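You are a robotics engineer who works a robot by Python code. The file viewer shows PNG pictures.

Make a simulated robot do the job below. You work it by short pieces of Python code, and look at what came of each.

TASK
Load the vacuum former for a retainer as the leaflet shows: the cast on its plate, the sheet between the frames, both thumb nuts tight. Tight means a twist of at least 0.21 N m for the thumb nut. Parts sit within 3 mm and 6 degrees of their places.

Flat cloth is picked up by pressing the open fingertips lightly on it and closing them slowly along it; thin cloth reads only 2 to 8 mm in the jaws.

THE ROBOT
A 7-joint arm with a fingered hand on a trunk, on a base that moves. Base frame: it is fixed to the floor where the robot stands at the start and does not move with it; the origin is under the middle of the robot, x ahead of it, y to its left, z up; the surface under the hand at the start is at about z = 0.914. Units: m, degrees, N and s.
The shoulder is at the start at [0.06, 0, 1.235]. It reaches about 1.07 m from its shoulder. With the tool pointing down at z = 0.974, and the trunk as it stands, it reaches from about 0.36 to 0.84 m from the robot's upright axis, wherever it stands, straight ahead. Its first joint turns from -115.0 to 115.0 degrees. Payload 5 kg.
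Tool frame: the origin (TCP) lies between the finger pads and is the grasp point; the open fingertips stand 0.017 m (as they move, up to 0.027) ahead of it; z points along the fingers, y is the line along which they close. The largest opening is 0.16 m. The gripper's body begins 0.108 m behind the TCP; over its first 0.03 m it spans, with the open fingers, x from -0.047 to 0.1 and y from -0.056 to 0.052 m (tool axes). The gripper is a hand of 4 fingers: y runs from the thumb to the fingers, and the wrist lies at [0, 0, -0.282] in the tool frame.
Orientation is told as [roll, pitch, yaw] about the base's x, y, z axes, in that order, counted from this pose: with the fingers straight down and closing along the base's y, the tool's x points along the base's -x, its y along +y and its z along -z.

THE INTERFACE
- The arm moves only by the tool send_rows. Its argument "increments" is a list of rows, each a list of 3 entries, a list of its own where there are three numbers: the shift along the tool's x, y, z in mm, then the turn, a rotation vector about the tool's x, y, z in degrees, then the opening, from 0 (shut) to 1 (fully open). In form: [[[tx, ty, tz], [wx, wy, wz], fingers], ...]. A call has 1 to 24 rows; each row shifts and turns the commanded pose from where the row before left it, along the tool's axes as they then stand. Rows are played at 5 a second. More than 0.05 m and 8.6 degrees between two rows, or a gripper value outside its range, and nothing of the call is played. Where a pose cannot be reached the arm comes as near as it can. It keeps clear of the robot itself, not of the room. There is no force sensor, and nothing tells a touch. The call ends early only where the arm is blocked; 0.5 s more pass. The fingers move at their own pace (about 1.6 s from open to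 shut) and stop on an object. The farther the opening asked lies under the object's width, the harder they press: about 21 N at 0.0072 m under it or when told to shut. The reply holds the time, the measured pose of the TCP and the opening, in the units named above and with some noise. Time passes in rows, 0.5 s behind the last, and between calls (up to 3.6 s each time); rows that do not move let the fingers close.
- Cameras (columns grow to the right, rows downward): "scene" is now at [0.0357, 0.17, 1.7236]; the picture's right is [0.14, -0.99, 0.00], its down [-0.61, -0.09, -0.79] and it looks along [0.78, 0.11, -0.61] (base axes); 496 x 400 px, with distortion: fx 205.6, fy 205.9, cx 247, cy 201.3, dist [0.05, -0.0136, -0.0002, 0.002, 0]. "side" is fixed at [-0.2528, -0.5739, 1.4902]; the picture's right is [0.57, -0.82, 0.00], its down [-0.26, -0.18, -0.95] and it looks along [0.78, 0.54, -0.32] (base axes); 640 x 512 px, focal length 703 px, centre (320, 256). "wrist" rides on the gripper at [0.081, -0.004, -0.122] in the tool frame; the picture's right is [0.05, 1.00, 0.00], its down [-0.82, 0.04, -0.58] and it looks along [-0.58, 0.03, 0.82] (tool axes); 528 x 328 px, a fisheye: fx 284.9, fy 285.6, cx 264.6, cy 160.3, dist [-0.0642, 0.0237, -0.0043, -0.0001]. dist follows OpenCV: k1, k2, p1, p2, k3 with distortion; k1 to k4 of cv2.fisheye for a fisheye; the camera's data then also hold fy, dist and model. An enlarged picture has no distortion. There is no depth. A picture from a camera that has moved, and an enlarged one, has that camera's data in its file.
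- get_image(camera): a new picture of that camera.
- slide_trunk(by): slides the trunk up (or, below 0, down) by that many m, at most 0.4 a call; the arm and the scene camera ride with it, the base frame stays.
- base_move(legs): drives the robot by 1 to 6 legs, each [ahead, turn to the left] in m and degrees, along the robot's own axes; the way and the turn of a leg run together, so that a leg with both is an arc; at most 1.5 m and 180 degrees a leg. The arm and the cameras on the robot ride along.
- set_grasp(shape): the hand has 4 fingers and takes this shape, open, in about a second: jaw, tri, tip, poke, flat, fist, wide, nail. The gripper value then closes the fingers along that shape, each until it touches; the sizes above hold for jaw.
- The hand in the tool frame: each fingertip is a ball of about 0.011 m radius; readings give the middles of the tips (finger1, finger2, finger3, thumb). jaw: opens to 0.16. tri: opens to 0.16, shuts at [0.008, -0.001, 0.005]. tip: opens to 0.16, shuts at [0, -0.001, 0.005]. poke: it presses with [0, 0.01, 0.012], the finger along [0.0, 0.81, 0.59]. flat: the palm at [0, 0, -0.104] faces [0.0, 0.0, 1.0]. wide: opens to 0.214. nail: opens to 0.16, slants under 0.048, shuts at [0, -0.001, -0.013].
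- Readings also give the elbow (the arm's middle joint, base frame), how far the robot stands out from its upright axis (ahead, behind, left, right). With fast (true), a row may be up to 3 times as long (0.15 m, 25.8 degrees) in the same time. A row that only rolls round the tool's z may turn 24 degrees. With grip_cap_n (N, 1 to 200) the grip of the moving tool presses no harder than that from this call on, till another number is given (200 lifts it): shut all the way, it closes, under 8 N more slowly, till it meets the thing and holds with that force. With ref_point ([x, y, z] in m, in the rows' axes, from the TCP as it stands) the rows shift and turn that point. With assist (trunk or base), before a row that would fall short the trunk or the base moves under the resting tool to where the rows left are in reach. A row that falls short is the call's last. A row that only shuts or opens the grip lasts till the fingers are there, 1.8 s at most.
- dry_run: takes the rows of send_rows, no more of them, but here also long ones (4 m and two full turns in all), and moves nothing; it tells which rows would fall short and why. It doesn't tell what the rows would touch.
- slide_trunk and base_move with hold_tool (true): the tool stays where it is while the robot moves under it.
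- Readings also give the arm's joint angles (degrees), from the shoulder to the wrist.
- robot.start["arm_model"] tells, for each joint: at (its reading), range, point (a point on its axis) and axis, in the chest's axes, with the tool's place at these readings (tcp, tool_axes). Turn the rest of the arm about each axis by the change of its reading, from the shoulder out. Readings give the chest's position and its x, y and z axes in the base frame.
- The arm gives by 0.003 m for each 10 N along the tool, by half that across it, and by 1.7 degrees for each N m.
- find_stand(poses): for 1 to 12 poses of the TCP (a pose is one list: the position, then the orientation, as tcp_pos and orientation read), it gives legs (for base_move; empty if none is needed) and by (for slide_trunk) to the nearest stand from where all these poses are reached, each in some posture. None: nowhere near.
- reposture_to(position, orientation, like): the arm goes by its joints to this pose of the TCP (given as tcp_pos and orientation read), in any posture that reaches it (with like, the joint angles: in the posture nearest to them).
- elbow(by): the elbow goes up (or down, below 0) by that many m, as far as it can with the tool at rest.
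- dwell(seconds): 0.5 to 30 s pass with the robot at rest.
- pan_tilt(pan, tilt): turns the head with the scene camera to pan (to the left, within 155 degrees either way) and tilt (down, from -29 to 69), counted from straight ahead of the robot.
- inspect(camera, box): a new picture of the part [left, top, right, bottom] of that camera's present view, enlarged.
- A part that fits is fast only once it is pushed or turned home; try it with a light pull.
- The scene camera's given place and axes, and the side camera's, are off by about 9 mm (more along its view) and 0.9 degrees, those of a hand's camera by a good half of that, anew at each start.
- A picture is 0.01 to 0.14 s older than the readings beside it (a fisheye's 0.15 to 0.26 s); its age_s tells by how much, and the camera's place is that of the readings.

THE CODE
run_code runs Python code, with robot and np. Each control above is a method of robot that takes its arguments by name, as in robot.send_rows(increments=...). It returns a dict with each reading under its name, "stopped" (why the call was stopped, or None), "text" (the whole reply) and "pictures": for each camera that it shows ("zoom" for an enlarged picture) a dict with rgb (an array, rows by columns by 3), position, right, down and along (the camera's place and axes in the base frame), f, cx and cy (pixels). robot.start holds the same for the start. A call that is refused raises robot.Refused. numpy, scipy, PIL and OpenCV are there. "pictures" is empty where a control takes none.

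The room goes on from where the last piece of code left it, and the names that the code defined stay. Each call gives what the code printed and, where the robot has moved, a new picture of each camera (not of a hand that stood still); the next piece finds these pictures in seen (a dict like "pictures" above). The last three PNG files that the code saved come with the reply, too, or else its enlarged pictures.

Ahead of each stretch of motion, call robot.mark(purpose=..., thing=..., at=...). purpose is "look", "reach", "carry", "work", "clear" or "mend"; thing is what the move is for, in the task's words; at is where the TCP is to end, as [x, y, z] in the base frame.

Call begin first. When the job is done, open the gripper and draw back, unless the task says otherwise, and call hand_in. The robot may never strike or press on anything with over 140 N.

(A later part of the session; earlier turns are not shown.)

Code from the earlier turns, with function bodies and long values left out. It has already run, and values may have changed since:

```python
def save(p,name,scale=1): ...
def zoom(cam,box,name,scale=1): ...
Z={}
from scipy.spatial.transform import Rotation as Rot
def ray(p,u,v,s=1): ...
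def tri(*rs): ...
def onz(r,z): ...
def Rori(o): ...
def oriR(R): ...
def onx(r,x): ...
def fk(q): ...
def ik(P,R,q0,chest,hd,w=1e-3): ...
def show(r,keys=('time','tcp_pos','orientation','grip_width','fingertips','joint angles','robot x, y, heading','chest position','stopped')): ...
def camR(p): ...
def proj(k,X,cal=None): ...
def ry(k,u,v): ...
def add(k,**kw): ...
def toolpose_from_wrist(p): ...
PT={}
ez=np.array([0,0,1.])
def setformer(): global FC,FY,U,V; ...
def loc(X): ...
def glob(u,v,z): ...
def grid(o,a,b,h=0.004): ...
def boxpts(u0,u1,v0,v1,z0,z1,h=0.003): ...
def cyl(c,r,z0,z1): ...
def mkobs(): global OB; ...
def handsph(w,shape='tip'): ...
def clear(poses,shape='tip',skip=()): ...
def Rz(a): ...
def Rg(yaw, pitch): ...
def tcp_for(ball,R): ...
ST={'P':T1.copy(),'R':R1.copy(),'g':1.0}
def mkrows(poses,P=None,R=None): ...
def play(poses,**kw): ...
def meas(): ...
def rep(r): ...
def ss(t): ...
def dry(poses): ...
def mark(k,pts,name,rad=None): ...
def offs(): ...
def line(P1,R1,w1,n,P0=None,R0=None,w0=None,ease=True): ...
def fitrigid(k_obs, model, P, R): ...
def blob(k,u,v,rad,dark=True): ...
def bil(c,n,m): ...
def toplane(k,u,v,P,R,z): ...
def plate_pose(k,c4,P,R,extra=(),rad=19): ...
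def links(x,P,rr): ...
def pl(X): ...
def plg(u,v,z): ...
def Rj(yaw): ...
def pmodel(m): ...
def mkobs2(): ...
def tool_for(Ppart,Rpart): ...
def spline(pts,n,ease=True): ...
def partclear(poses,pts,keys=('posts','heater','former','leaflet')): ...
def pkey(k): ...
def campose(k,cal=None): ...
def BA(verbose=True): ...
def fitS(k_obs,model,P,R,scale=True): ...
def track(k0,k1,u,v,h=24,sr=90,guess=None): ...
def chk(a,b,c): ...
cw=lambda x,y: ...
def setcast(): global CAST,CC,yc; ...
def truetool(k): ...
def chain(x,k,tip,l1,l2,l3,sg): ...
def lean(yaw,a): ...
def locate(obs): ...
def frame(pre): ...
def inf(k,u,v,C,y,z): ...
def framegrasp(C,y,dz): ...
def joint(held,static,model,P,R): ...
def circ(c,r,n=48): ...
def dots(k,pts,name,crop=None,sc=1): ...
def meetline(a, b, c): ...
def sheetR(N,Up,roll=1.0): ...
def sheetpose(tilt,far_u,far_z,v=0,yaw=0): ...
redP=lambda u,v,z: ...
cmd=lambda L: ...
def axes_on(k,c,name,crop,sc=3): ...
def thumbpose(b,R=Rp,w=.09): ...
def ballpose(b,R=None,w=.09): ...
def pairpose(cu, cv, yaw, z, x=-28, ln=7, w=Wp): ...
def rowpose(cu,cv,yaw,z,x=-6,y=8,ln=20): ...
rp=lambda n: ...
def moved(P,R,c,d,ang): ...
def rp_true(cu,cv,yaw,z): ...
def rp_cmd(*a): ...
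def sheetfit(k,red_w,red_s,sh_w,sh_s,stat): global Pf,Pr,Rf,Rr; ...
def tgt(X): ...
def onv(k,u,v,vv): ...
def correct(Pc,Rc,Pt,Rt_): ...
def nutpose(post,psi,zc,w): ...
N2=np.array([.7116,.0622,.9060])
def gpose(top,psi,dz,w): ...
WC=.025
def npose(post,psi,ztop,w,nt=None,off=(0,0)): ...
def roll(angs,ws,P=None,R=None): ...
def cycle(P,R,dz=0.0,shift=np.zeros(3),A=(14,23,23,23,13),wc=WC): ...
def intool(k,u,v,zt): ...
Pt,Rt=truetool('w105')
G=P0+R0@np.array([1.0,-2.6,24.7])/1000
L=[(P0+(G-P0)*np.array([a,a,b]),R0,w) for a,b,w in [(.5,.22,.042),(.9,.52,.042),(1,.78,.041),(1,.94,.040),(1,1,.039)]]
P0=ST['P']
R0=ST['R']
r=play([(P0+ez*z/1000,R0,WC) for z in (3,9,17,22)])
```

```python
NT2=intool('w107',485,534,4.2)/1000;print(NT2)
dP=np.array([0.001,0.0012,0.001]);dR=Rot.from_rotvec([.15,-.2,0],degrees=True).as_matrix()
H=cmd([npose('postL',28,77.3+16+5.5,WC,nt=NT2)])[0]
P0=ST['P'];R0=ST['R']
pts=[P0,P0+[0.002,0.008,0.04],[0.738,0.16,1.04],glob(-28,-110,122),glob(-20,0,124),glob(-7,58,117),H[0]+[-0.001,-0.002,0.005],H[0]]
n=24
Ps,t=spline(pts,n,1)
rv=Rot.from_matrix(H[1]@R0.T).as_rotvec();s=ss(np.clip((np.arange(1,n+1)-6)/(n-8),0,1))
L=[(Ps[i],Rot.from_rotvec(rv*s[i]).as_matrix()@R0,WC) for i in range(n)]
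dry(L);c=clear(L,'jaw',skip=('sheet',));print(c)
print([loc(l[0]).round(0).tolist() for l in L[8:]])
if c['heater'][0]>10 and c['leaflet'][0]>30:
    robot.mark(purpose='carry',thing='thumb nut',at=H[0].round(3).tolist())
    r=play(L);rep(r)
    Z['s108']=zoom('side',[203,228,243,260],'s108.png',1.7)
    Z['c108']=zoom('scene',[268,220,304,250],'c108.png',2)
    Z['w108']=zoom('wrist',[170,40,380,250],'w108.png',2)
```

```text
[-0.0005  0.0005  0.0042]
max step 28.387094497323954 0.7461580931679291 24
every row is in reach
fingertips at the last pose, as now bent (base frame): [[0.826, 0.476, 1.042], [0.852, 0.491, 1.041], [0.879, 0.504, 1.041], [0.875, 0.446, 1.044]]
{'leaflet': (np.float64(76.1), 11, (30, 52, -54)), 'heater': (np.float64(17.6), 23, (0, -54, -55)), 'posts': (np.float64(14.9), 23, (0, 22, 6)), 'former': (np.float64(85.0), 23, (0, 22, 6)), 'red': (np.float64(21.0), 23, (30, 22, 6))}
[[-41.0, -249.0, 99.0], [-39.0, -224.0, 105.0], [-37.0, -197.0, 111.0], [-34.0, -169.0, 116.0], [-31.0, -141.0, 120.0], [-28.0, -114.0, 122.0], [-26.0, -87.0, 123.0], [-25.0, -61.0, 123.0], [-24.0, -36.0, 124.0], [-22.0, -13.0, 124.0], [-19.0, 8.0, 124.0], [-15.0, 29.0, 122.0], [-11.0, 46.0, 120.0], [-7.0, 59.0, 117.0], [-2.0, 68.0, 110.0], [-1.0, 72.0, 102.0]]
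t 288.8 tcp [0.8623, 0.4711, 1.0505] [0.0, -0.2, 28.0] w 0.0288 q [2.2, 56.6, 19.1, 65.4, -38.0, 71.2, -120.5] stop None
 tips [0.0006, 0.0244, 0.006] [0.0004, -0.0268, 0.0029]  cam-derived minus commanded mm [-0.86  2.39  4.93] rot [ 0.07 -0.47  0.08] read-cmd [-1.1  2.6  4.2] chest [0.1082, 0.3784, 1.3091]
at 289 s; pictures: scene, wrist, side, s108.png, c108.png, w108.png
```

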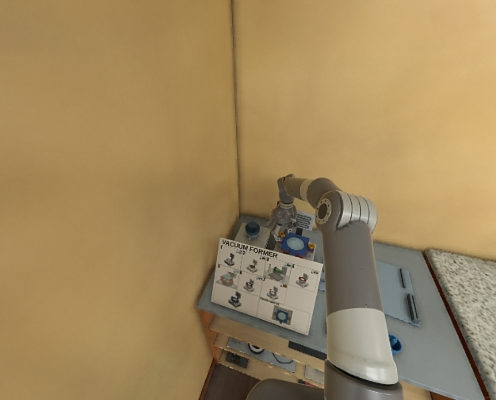

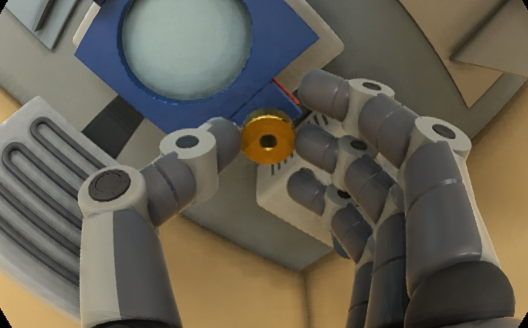

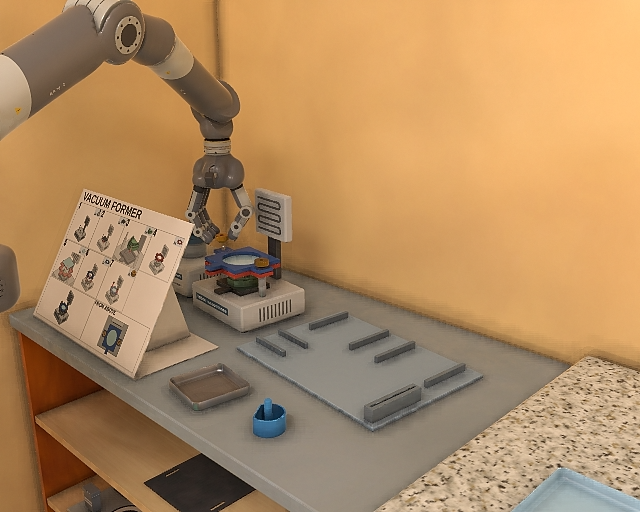

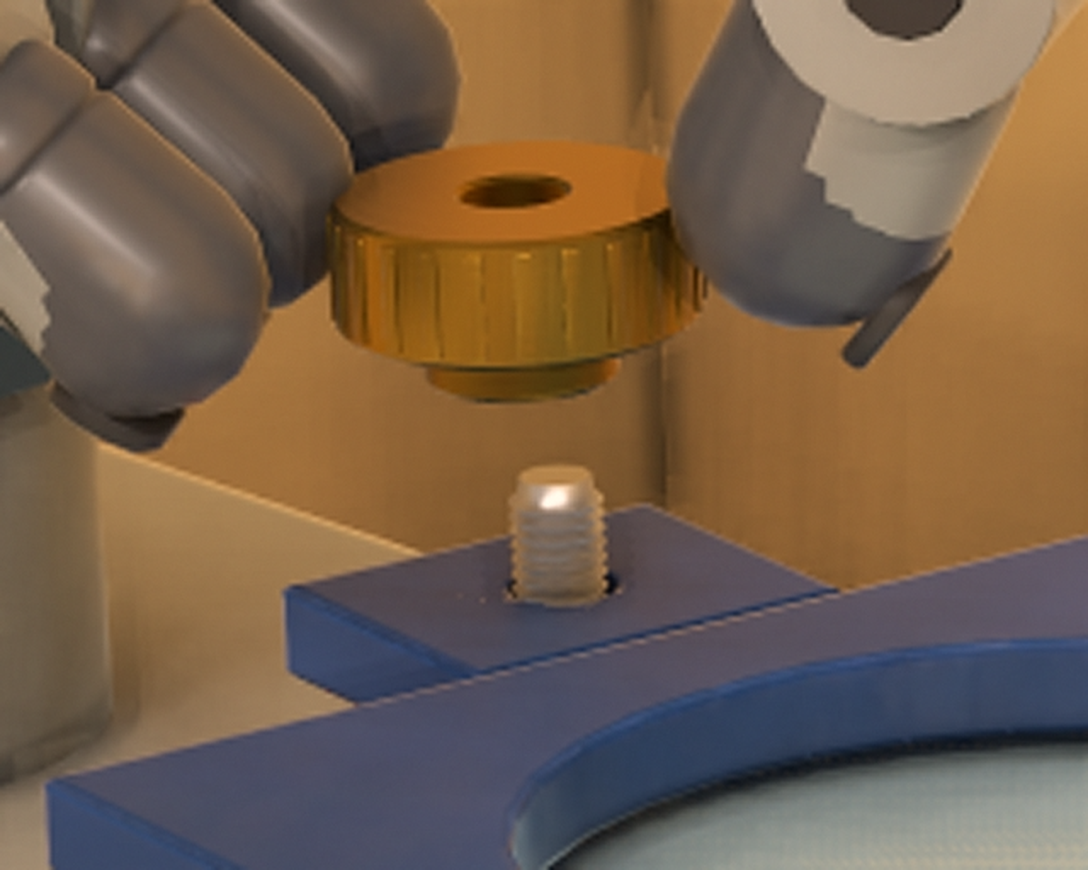

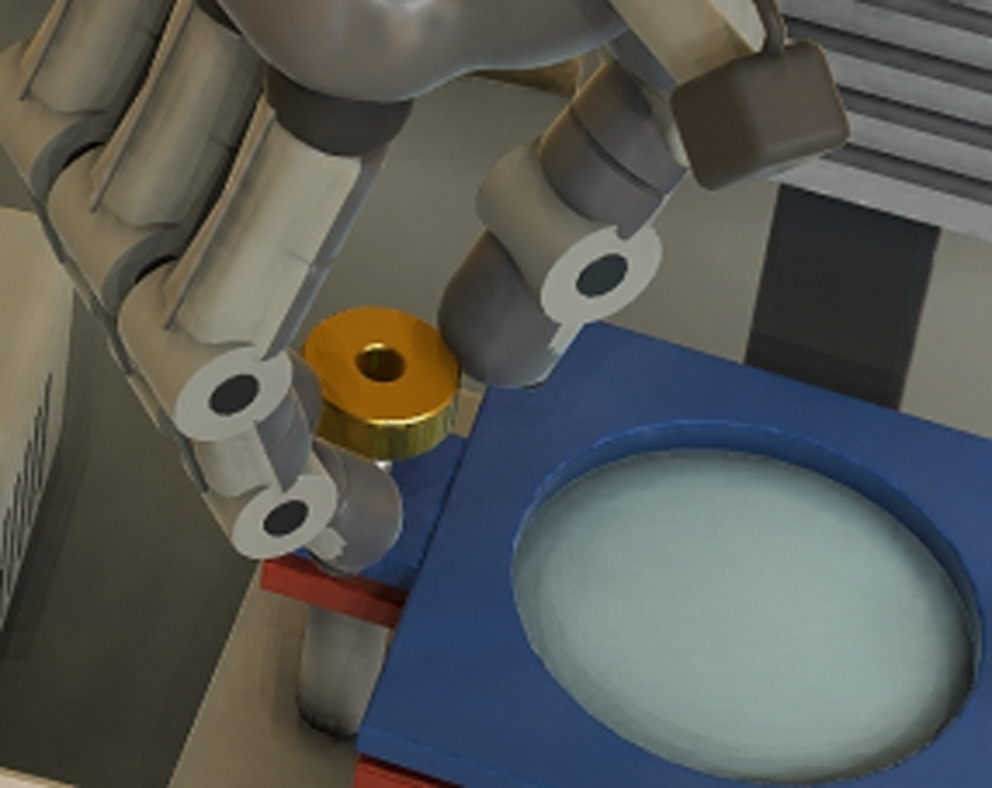

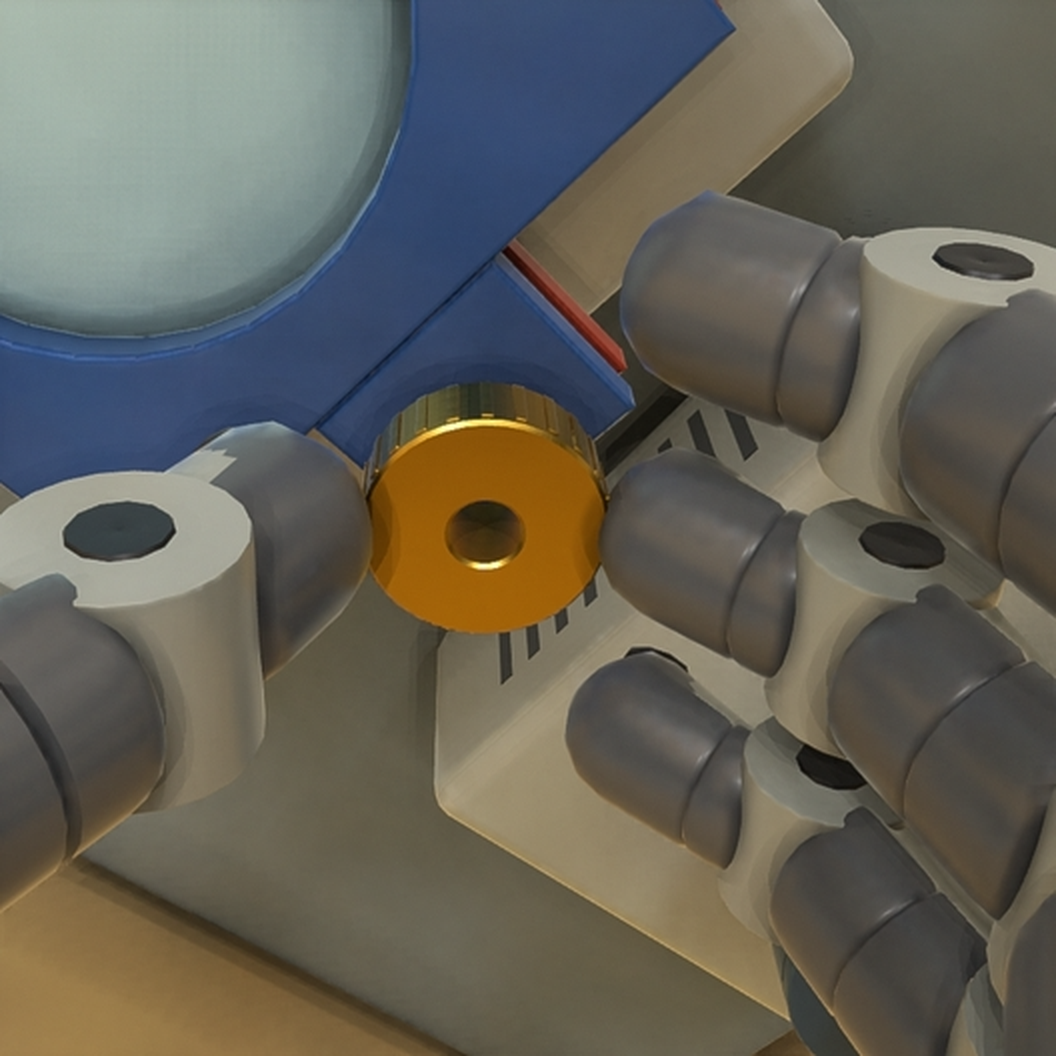

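```python
bz=lambda u,v,l=2.2:glob(u,v,65.3+l*(v+58.75)/132.65)
print('side',proj('s108',PT['postL']),proj('s108',bz(0,73.9)),proj('s108',bz(-18,88.5)),proj('s108',bz(18,88.5)),proj('s108',bz(-58.75,58.75)))
locate([('w108',bz(-58.75,58.75),735,29),('w108',bz(-18,88.5),634,407),('w108',bz(18,58.75),313,427),('w108',bz(-18,58.75),494,262)])
X,e=tri(ry('s108',516,191),ry('w108',485,534));print(loc(X),e)
print('scene',proj('c108',bz(58.75,58.75)),proj('c108',bz(-58.75,58.75)),proj('c108',PT['postL']),proj('c108',bz(18,58.75)),proj('c108',X))
locate([('c108',bz(58.75,58.75),590,322),('c108',bz(-58.75,58.75),360,729),('c108',bz(18,58.75),465,441)])
X2,e=tri(ry('s108',516,191),ry('c108',380,362));print(loc(X2),e)
X3,e=tri(ry('s108',516,191),ry('c108',380,362),ry('w108',485,534));print(loc(X3),e,loc(PT['postL']))
```

```text
side [555.6746 478.536 ] [560.8588 589.0152] [280.7568 588.4272] [648.4947 503.8305] [ 42.8496 779.6775]
locate [-0.6 -0.5 -2.8  1.4 -1.8 -0.9] [ 0.8  1.2  0.6 -0.6  0.3  1.5 -1.8 -2.2]
[ -2.4147  73.4122 102.5555] [np.float64(0.3), np.float64(0.3)]
scene [521.2585 298.8469] [361.8544 727.1725] [373.7256 446.732 ] [468.8728 439.6094] [385.7385 364.8002]
locate [  3.7   0.9  -0.1  -3.8 -13.4 -34.2] [-14.9  -4.3   4.9   1.3   9.8   3. ]
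[  0.5317  79.6414 100.0597] [np.float64(0.6), np.float64(0.6)]
[ -0.5681  77.3147 100.2529] [np.float64(1.0), np.float64(2.3), np.float64(2.7)] [-0.0193 73.8459 77.1186]
at 289 s; pictures: none, as the robot has not moved
```

```python
locate([('c108',bz(-58.75,58.75),360,729),('c108',bz(18,58.75),465,441),('c108',PT['baseL'],340,712)][:2])
X2,e=tri(ry('s108',516.3,193),ry('c108',380,362));print(loc(X2),e)
X3,e=tri(ry('s108',516.3,193),ry('c108',380,362),ry('w108',485,534));print(loc(X3),e)
mark('c108',[PT['postL'],PT['baseL'],X3,bz(0,73.9)]+[bz(41*np.cos(a),41*np.sin(a)) for a in np.linspace(0,6.28,13)],'m.png')
```

```text
locate [-0.  -0.1 -0.   0.4  0.7  0.8] [-0.3 -0.1  0.3  0.1]
[ -1.849   74.2769 102.3266] [np.float64(0.4), np.float64(0.4)]
[ -1.9912  73.8965 102.3422] [np.float64(0.4), np.float64(0.6), np.float64(0.5)]
at 289 s; pictures: m.png
```

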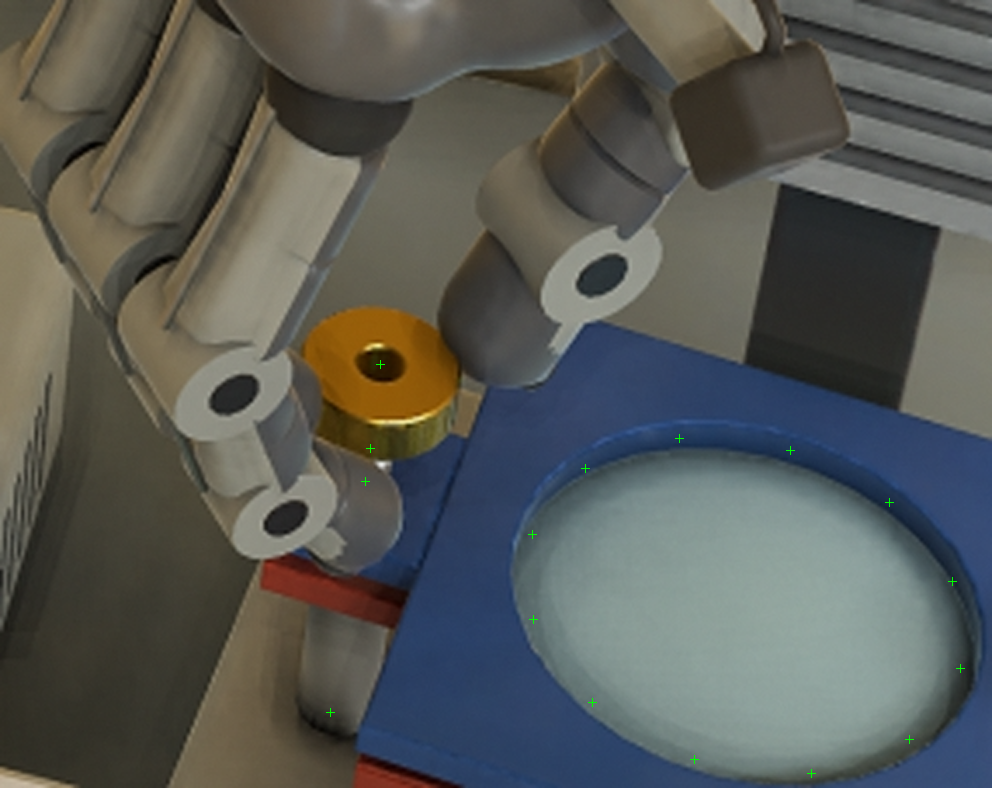

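```python
P0=ST['P'].copy();R0=ST['R'].copy()
d=(2.5*U-0.5*V)/1000
L=[(P0+d*a-ez*z/1000,R0,WC) for a,z in [(.5,1.2),(.9,3),(1,4.8),(1,6)]]
robot.mark(purpose='carry',thing='thumb nut',at=(P0+d-ez*0.016).round(3).tolist())
r=play(L);rep(r)
Z['s109']=zoom('side',[203,228,243,260],'s109.png',1.7)
Z['c109']=zoom('scene',[268,220,304,250],'c109.png',2)
Z['w109']=zoom('wrist',[170,40,380,250],'w109.png',2)
```

```text
t 290.0 tcp [0.8648, 0.4673, 1.043] [-0.1, -0.1, 28.0] w 0.0288 q [2.3, 57.7, 19.0, 64.6, -38.0, 70.8, -120.7] stop None
 tips [0.0006, 0.0244, 0.006] [0.0004, -0.0268, 0.0029]  cam-derived minus commanded mm [0.55 0.78 3.36] rot [ 0.12 -0.38  0.11] read-cmd [-0.9 -0.1  2.7] chest [0.1082, 0.3783, 1.3091]
at 290 s; pictures: scene, wrist, side, s109.png, c109.png, w109.png
```

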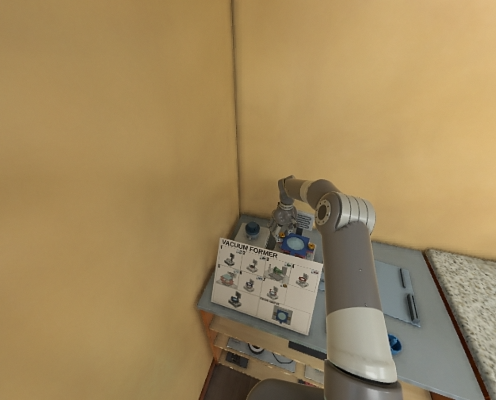

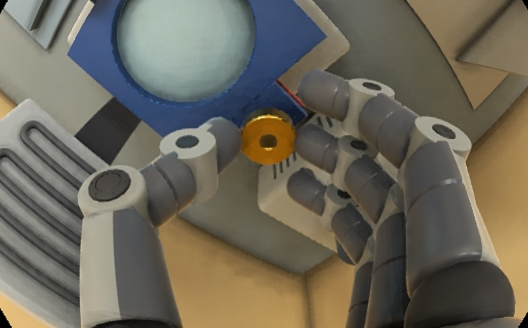

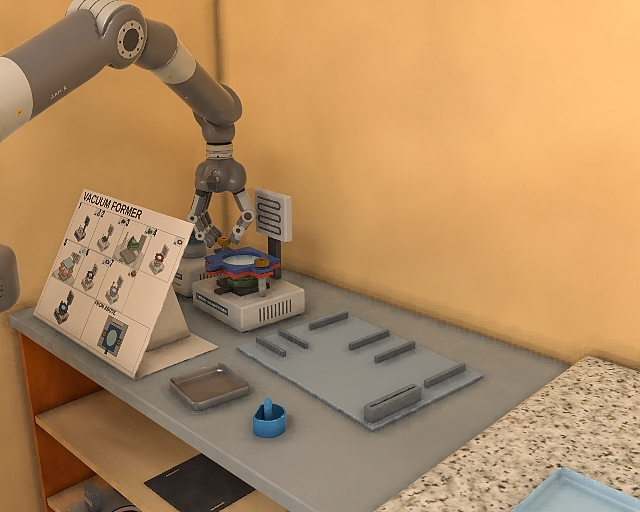

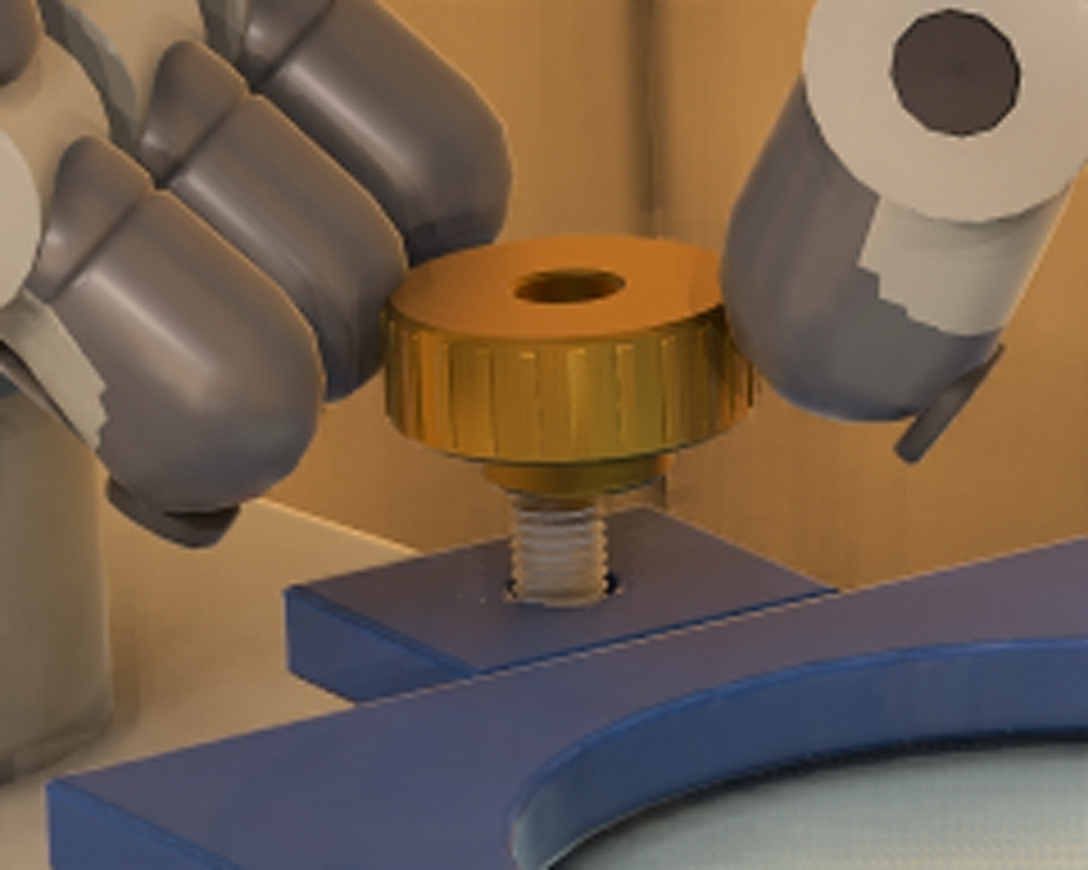

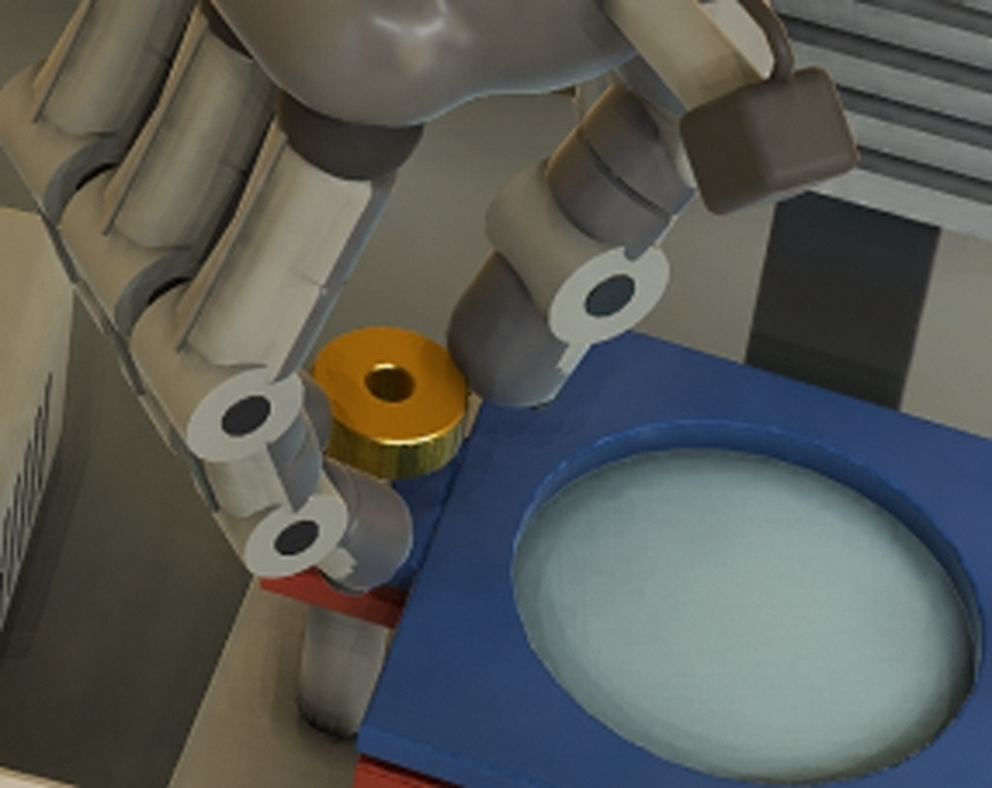

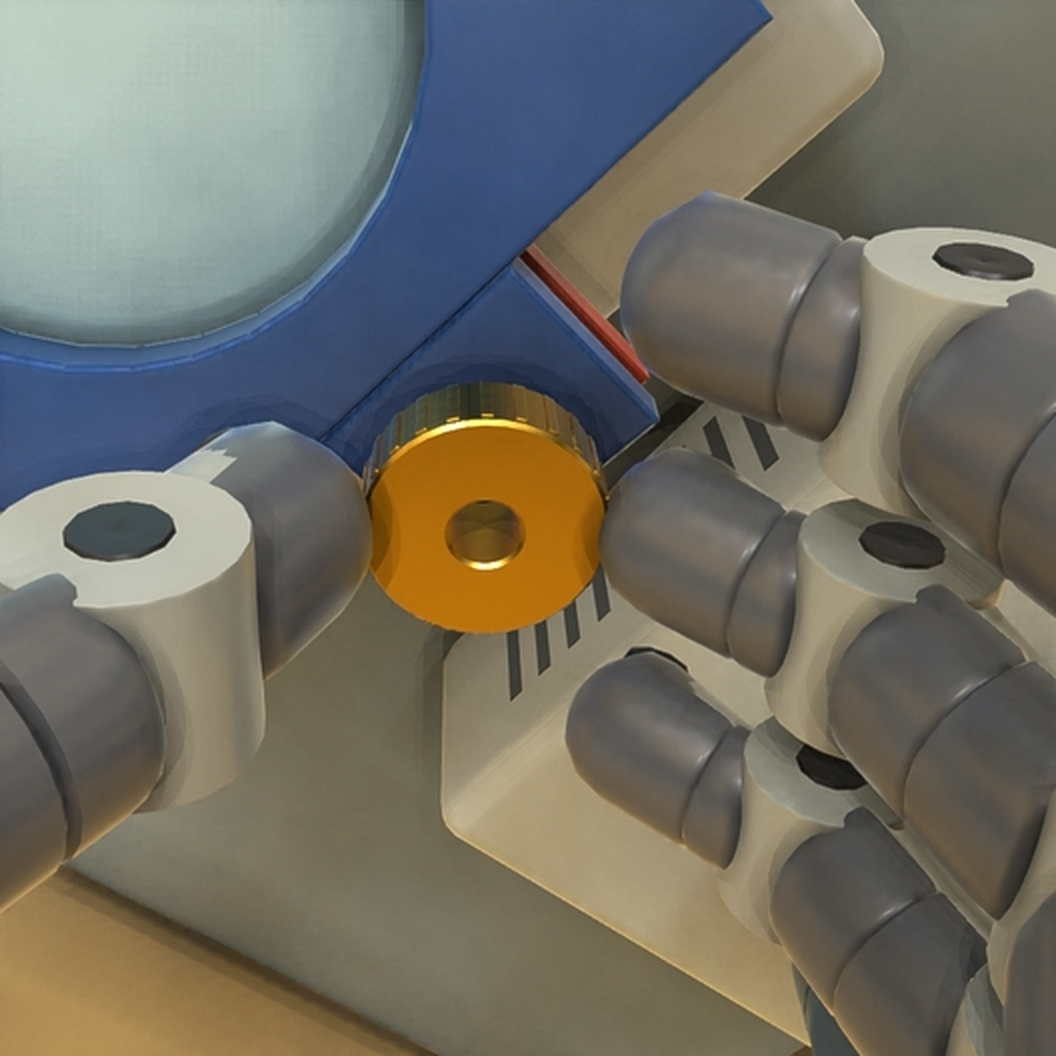

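```python
locate([('w109',bz(-58.75,58.75),773,18),('w109',bz(-18,88.5),659,420),('w109',bz(18,58.75),321,442),('w109',bz(-18,58.75),512,266)])
locate([('c109',bz(-58.75,58.75),360,729),('c109',bz(18,58.75),465,441)][:1])
print(proj('c109',bz(18,58.75)))
for rs in [[ry('s109',570.5,287),ry('w109',485,534)],[ry('s109',570.5,287),ry('c109',390,382)],[ry('s109',570.5,287),ry('c109',390,382),ry('w109',485,534)]]:
    X,e=tri(*rs);print(loc(X),e)
o,dd=ry('s109',570,287);print('view',dd@U,dd@V)
```

```text
locate [ 1.2 -0.9 -0.2  1.8 -0.7  0.9] [ 0.3  1.4  1.3 -1.  -0.6  0.8 -1.  -1.4]
locate [ 0.  -0.   0.   0.2  0.3 -0.1] [ 0. -0.]
[467.0624 441.3916]
[ 1.4928 73.2416 93.4506] [np.float64(0.4), np.float64(0.4)]
[ 1.9022 72.6988 93.8372] [np.float64(0.4), np.float64(0.4)]
[ 1.4604 72.7875 93.9926] [np.float64(0.4), np.float64(0.6), np.float64(0.6)]
view 0.5048768732077997 0.8144610133873269
at 290 s; pictures: none, as the robot has not moved
```

```python
P0=ST['P'].copy();R0=ST['R'].copy()
d=(-1.55*U+0.95*V)/1000
L=[(P0+d*a-ez*z/1000,R0,WC) for a,z in [(.7,0),(1,0.2),(1,0.8),(1,1.8),(1,3)]]
r=play(L);rep(r)
Z['s110']=zoom('side',[203,228,243,260],'s110.png',1.7)
Z['w110']=zoom('wrist',[170,40,380,250],'w110.png',2)
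```

```text
t 291.3 tcp [0.8644, 0.471, 1.0397] [0.1, 0.4, 28.1] w 0.0288 q [1.9, 58.2, 18.9, 63.9, -38.1, 71.6, -120.9] stop None
 tips [0.0006, 0.0244, 0.006] [0.0004, -0.0268, 0.0029]  cam-derived minus commanded mm [0.01 1.08 3.25] rot [0.09 0.03 0.02] read-cmd [-0.   2.3  2.4] chest [0.1084, 0.3784, 1.3091]
at 291 s; pictures: scene, wrist, side, s110.png, w110.png
```

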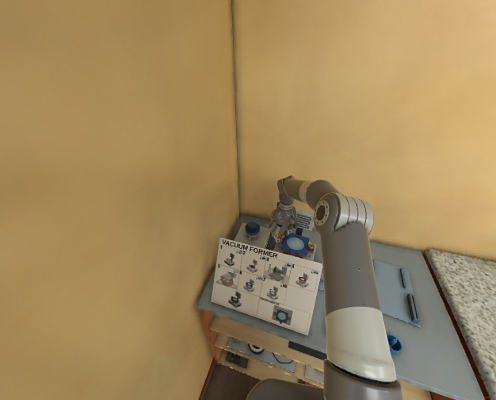

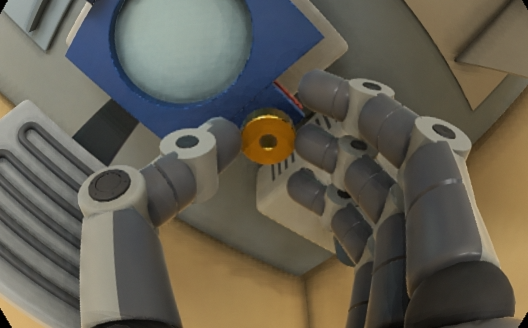

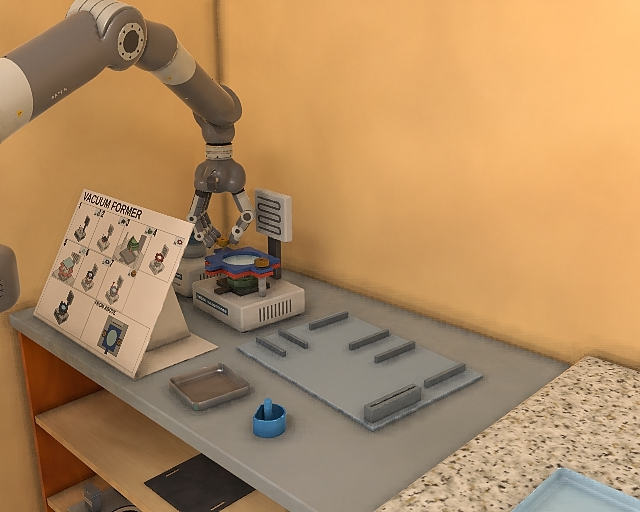

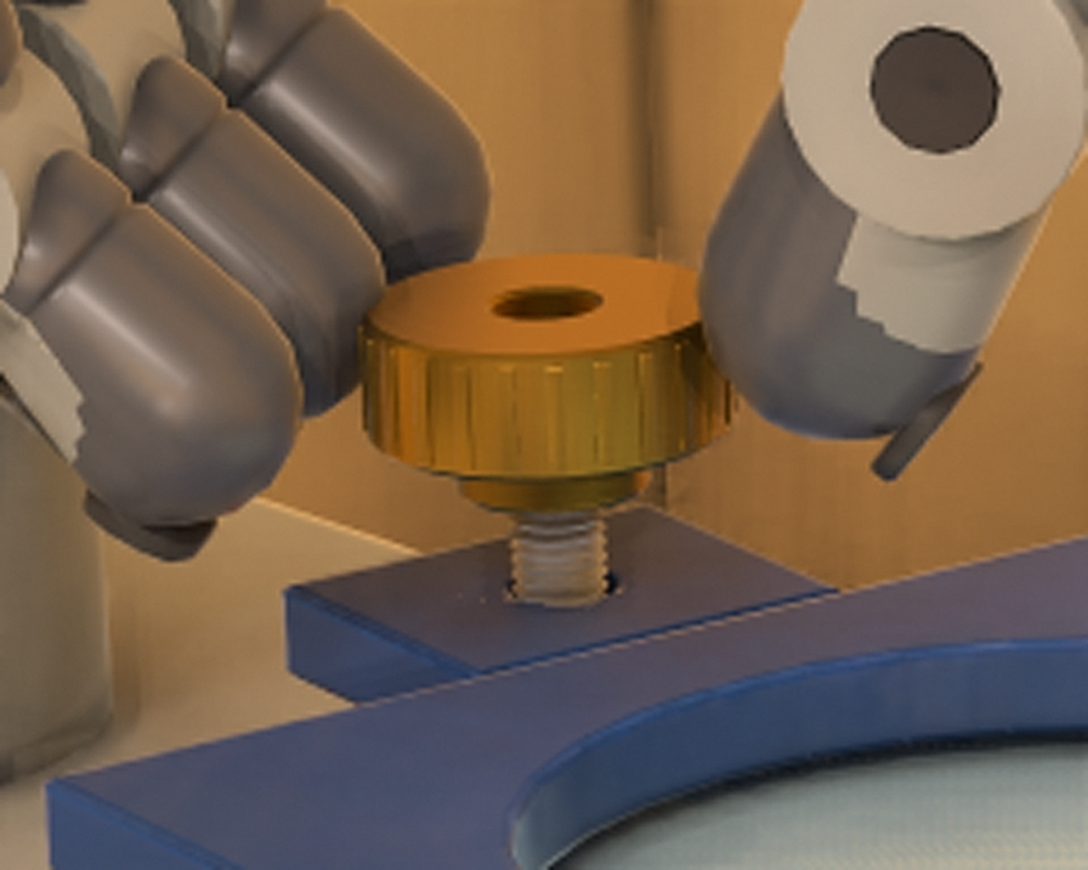

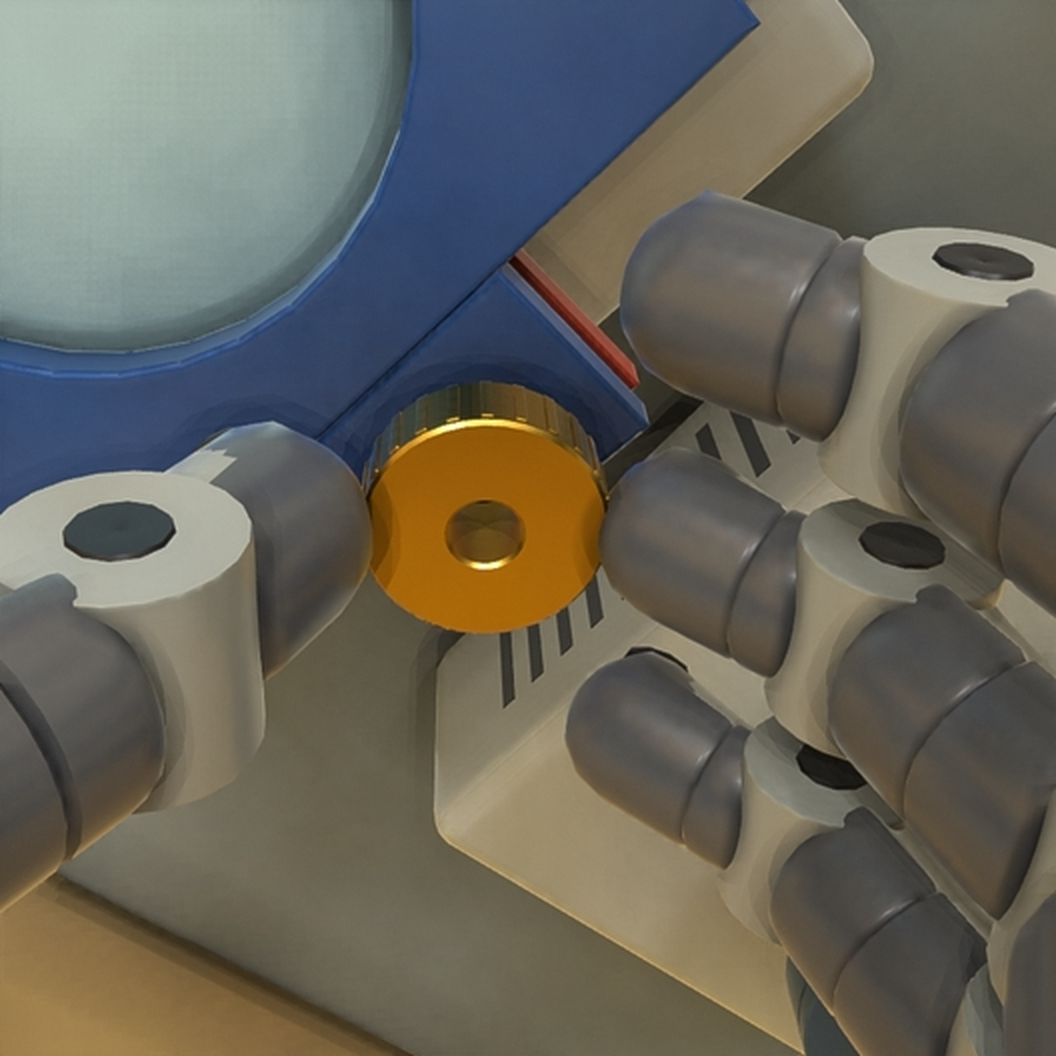

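```python
P0=ST['P'].copy()
L=[(P0-ez*z/1000,R0,WC) for z in (1.2,2.7,4.2,5.5,6.5)]
r=play(L);rep(r)
Z['s111']=zoom('side',[203,228,243,260],'s111.png',1.7)
Z['w111']=zoom('wrist',[170,40,380,250],'w111.png',2)
for z in (81,85,86,87):print(z,proj('s111',glob(0,73.9,z)))
```

```text
t 292.4 tcp [0.8638, 0.4703, 1.0341] [0.1, 0.4, 28.1] w 0.0288 q [1.9, 58.5, 18.8, 64.1, -38.1, 71.0, -120.6] stop None
 tips [0.0006, 0.0244, 0.006] [0.0004, -0.0268, 0.0029]  cam-derived minus commanded mm [2.42 1.22 4.29] rot [ 0.05  0.13 -0.04] read-cmd [-0.6  1.6  3.3] chest [0.1085, 0.3783, 1.3091]
81 [553.3569 433.5634]
85 [551.1265 387.3443]
86 [550.5683 375.7781]
87 [550.0099 364.2073]
at 292 s; pictures: scene, wrist, side, s111.png, w111.png
```

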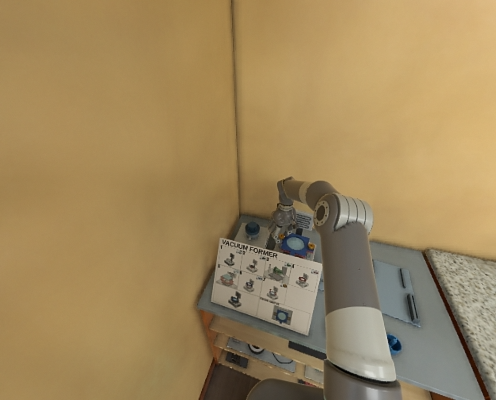

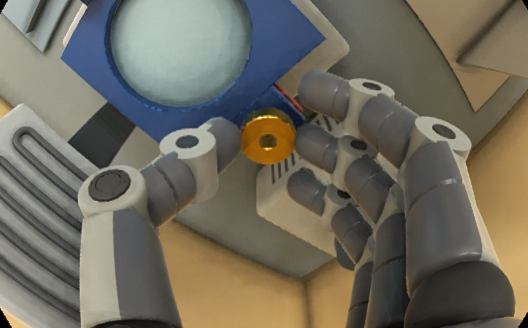

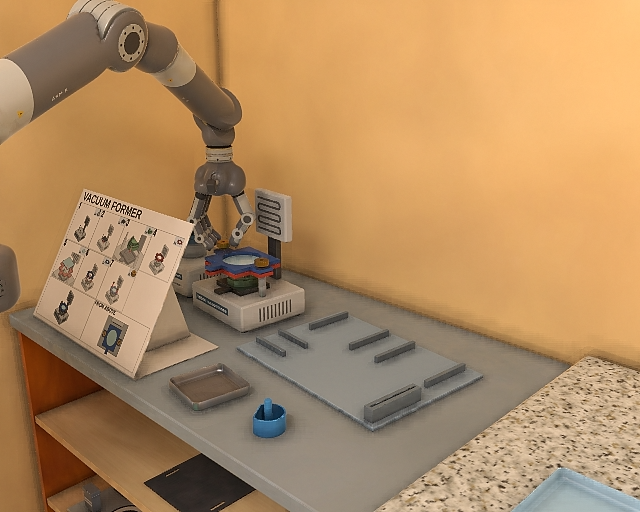

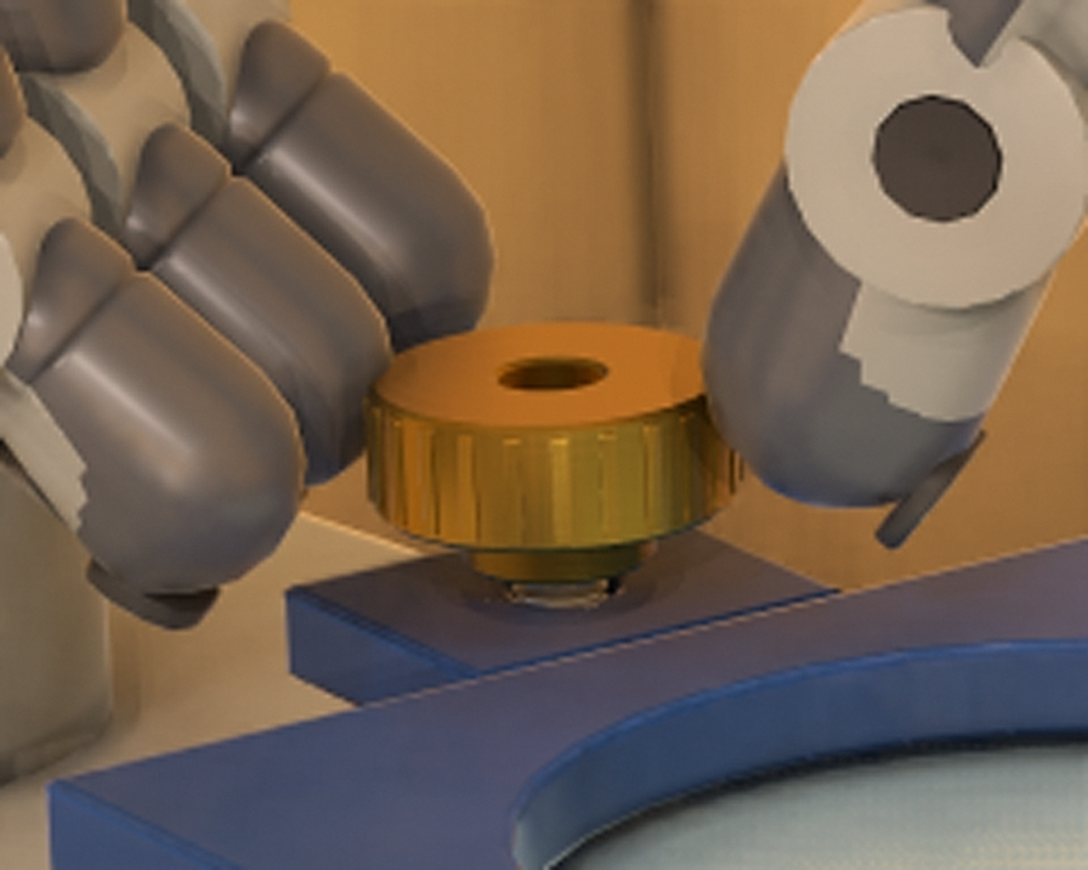

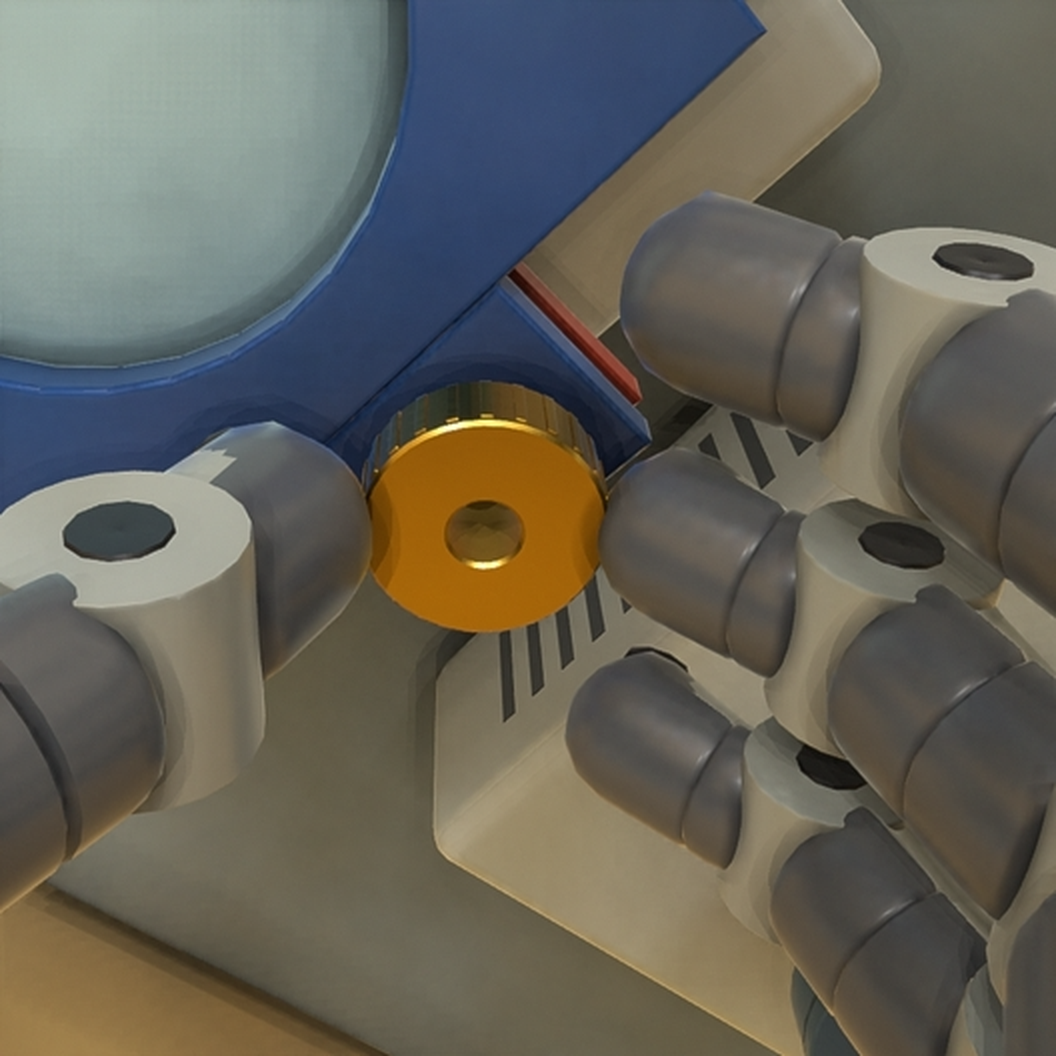

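```python
P0=ST['P'].copy()
L=[(P0-ez*z/1000,R0,WC) for z in (0.7,1.3)]
L+=roll((14,23,23,23,13),[WC]*5,L[-1][0],R0)
print(clear(L,'jaw',skip=('sheet',)))
robot.mark(purpose='work',thing='thumb nut',at=L[-1][0].round(3).tolist())
r=play(L);rep(r)
Z['s112']=zoom('side',[203,228,243,260],'s112.png',1.7)
Z['c112']=zoom('scene',[268,220,304,250],'c112.png',2)
Z['w112']=zoom('wrist',[170,40,380,250],'w112.png',2)
```

```text
{'leaflet': (np.float64(95.7), 3, (86, -4, -128)), 'heater': (np.float64(13.5), 6, (-30, 52, -54)), 'posts': (np.float64(6.0), 3, (0, 22, 6)), 'former': (np.float64(68.0), 3, (-30, 22, 6)), 'red': (np.float64(3.2), 6, (-30, 22, 6))}
t 294.2 tcp [0.8647, 0.4697, 1.03] [0.1, 0.2, -68.0] w 0.0293 q [-7.5, 57.2, 0.9, 64.5, -19.5, 68.5, -33.0] stop None
 tips [0.0006, 0.0244, 0.006] [0.0004, -0.0268, 0.0029]  cam-derived minus commanded mm [0.12 2.18 1.46] rot [ 0.22 -0.01  0.01] read-cmd [0.3 1.  0.5] chest [0.1082, 0.3784, 1.3091]
at 294 s; pictures: scene, wrist, side, s112.png, c112.png, w112.png
```

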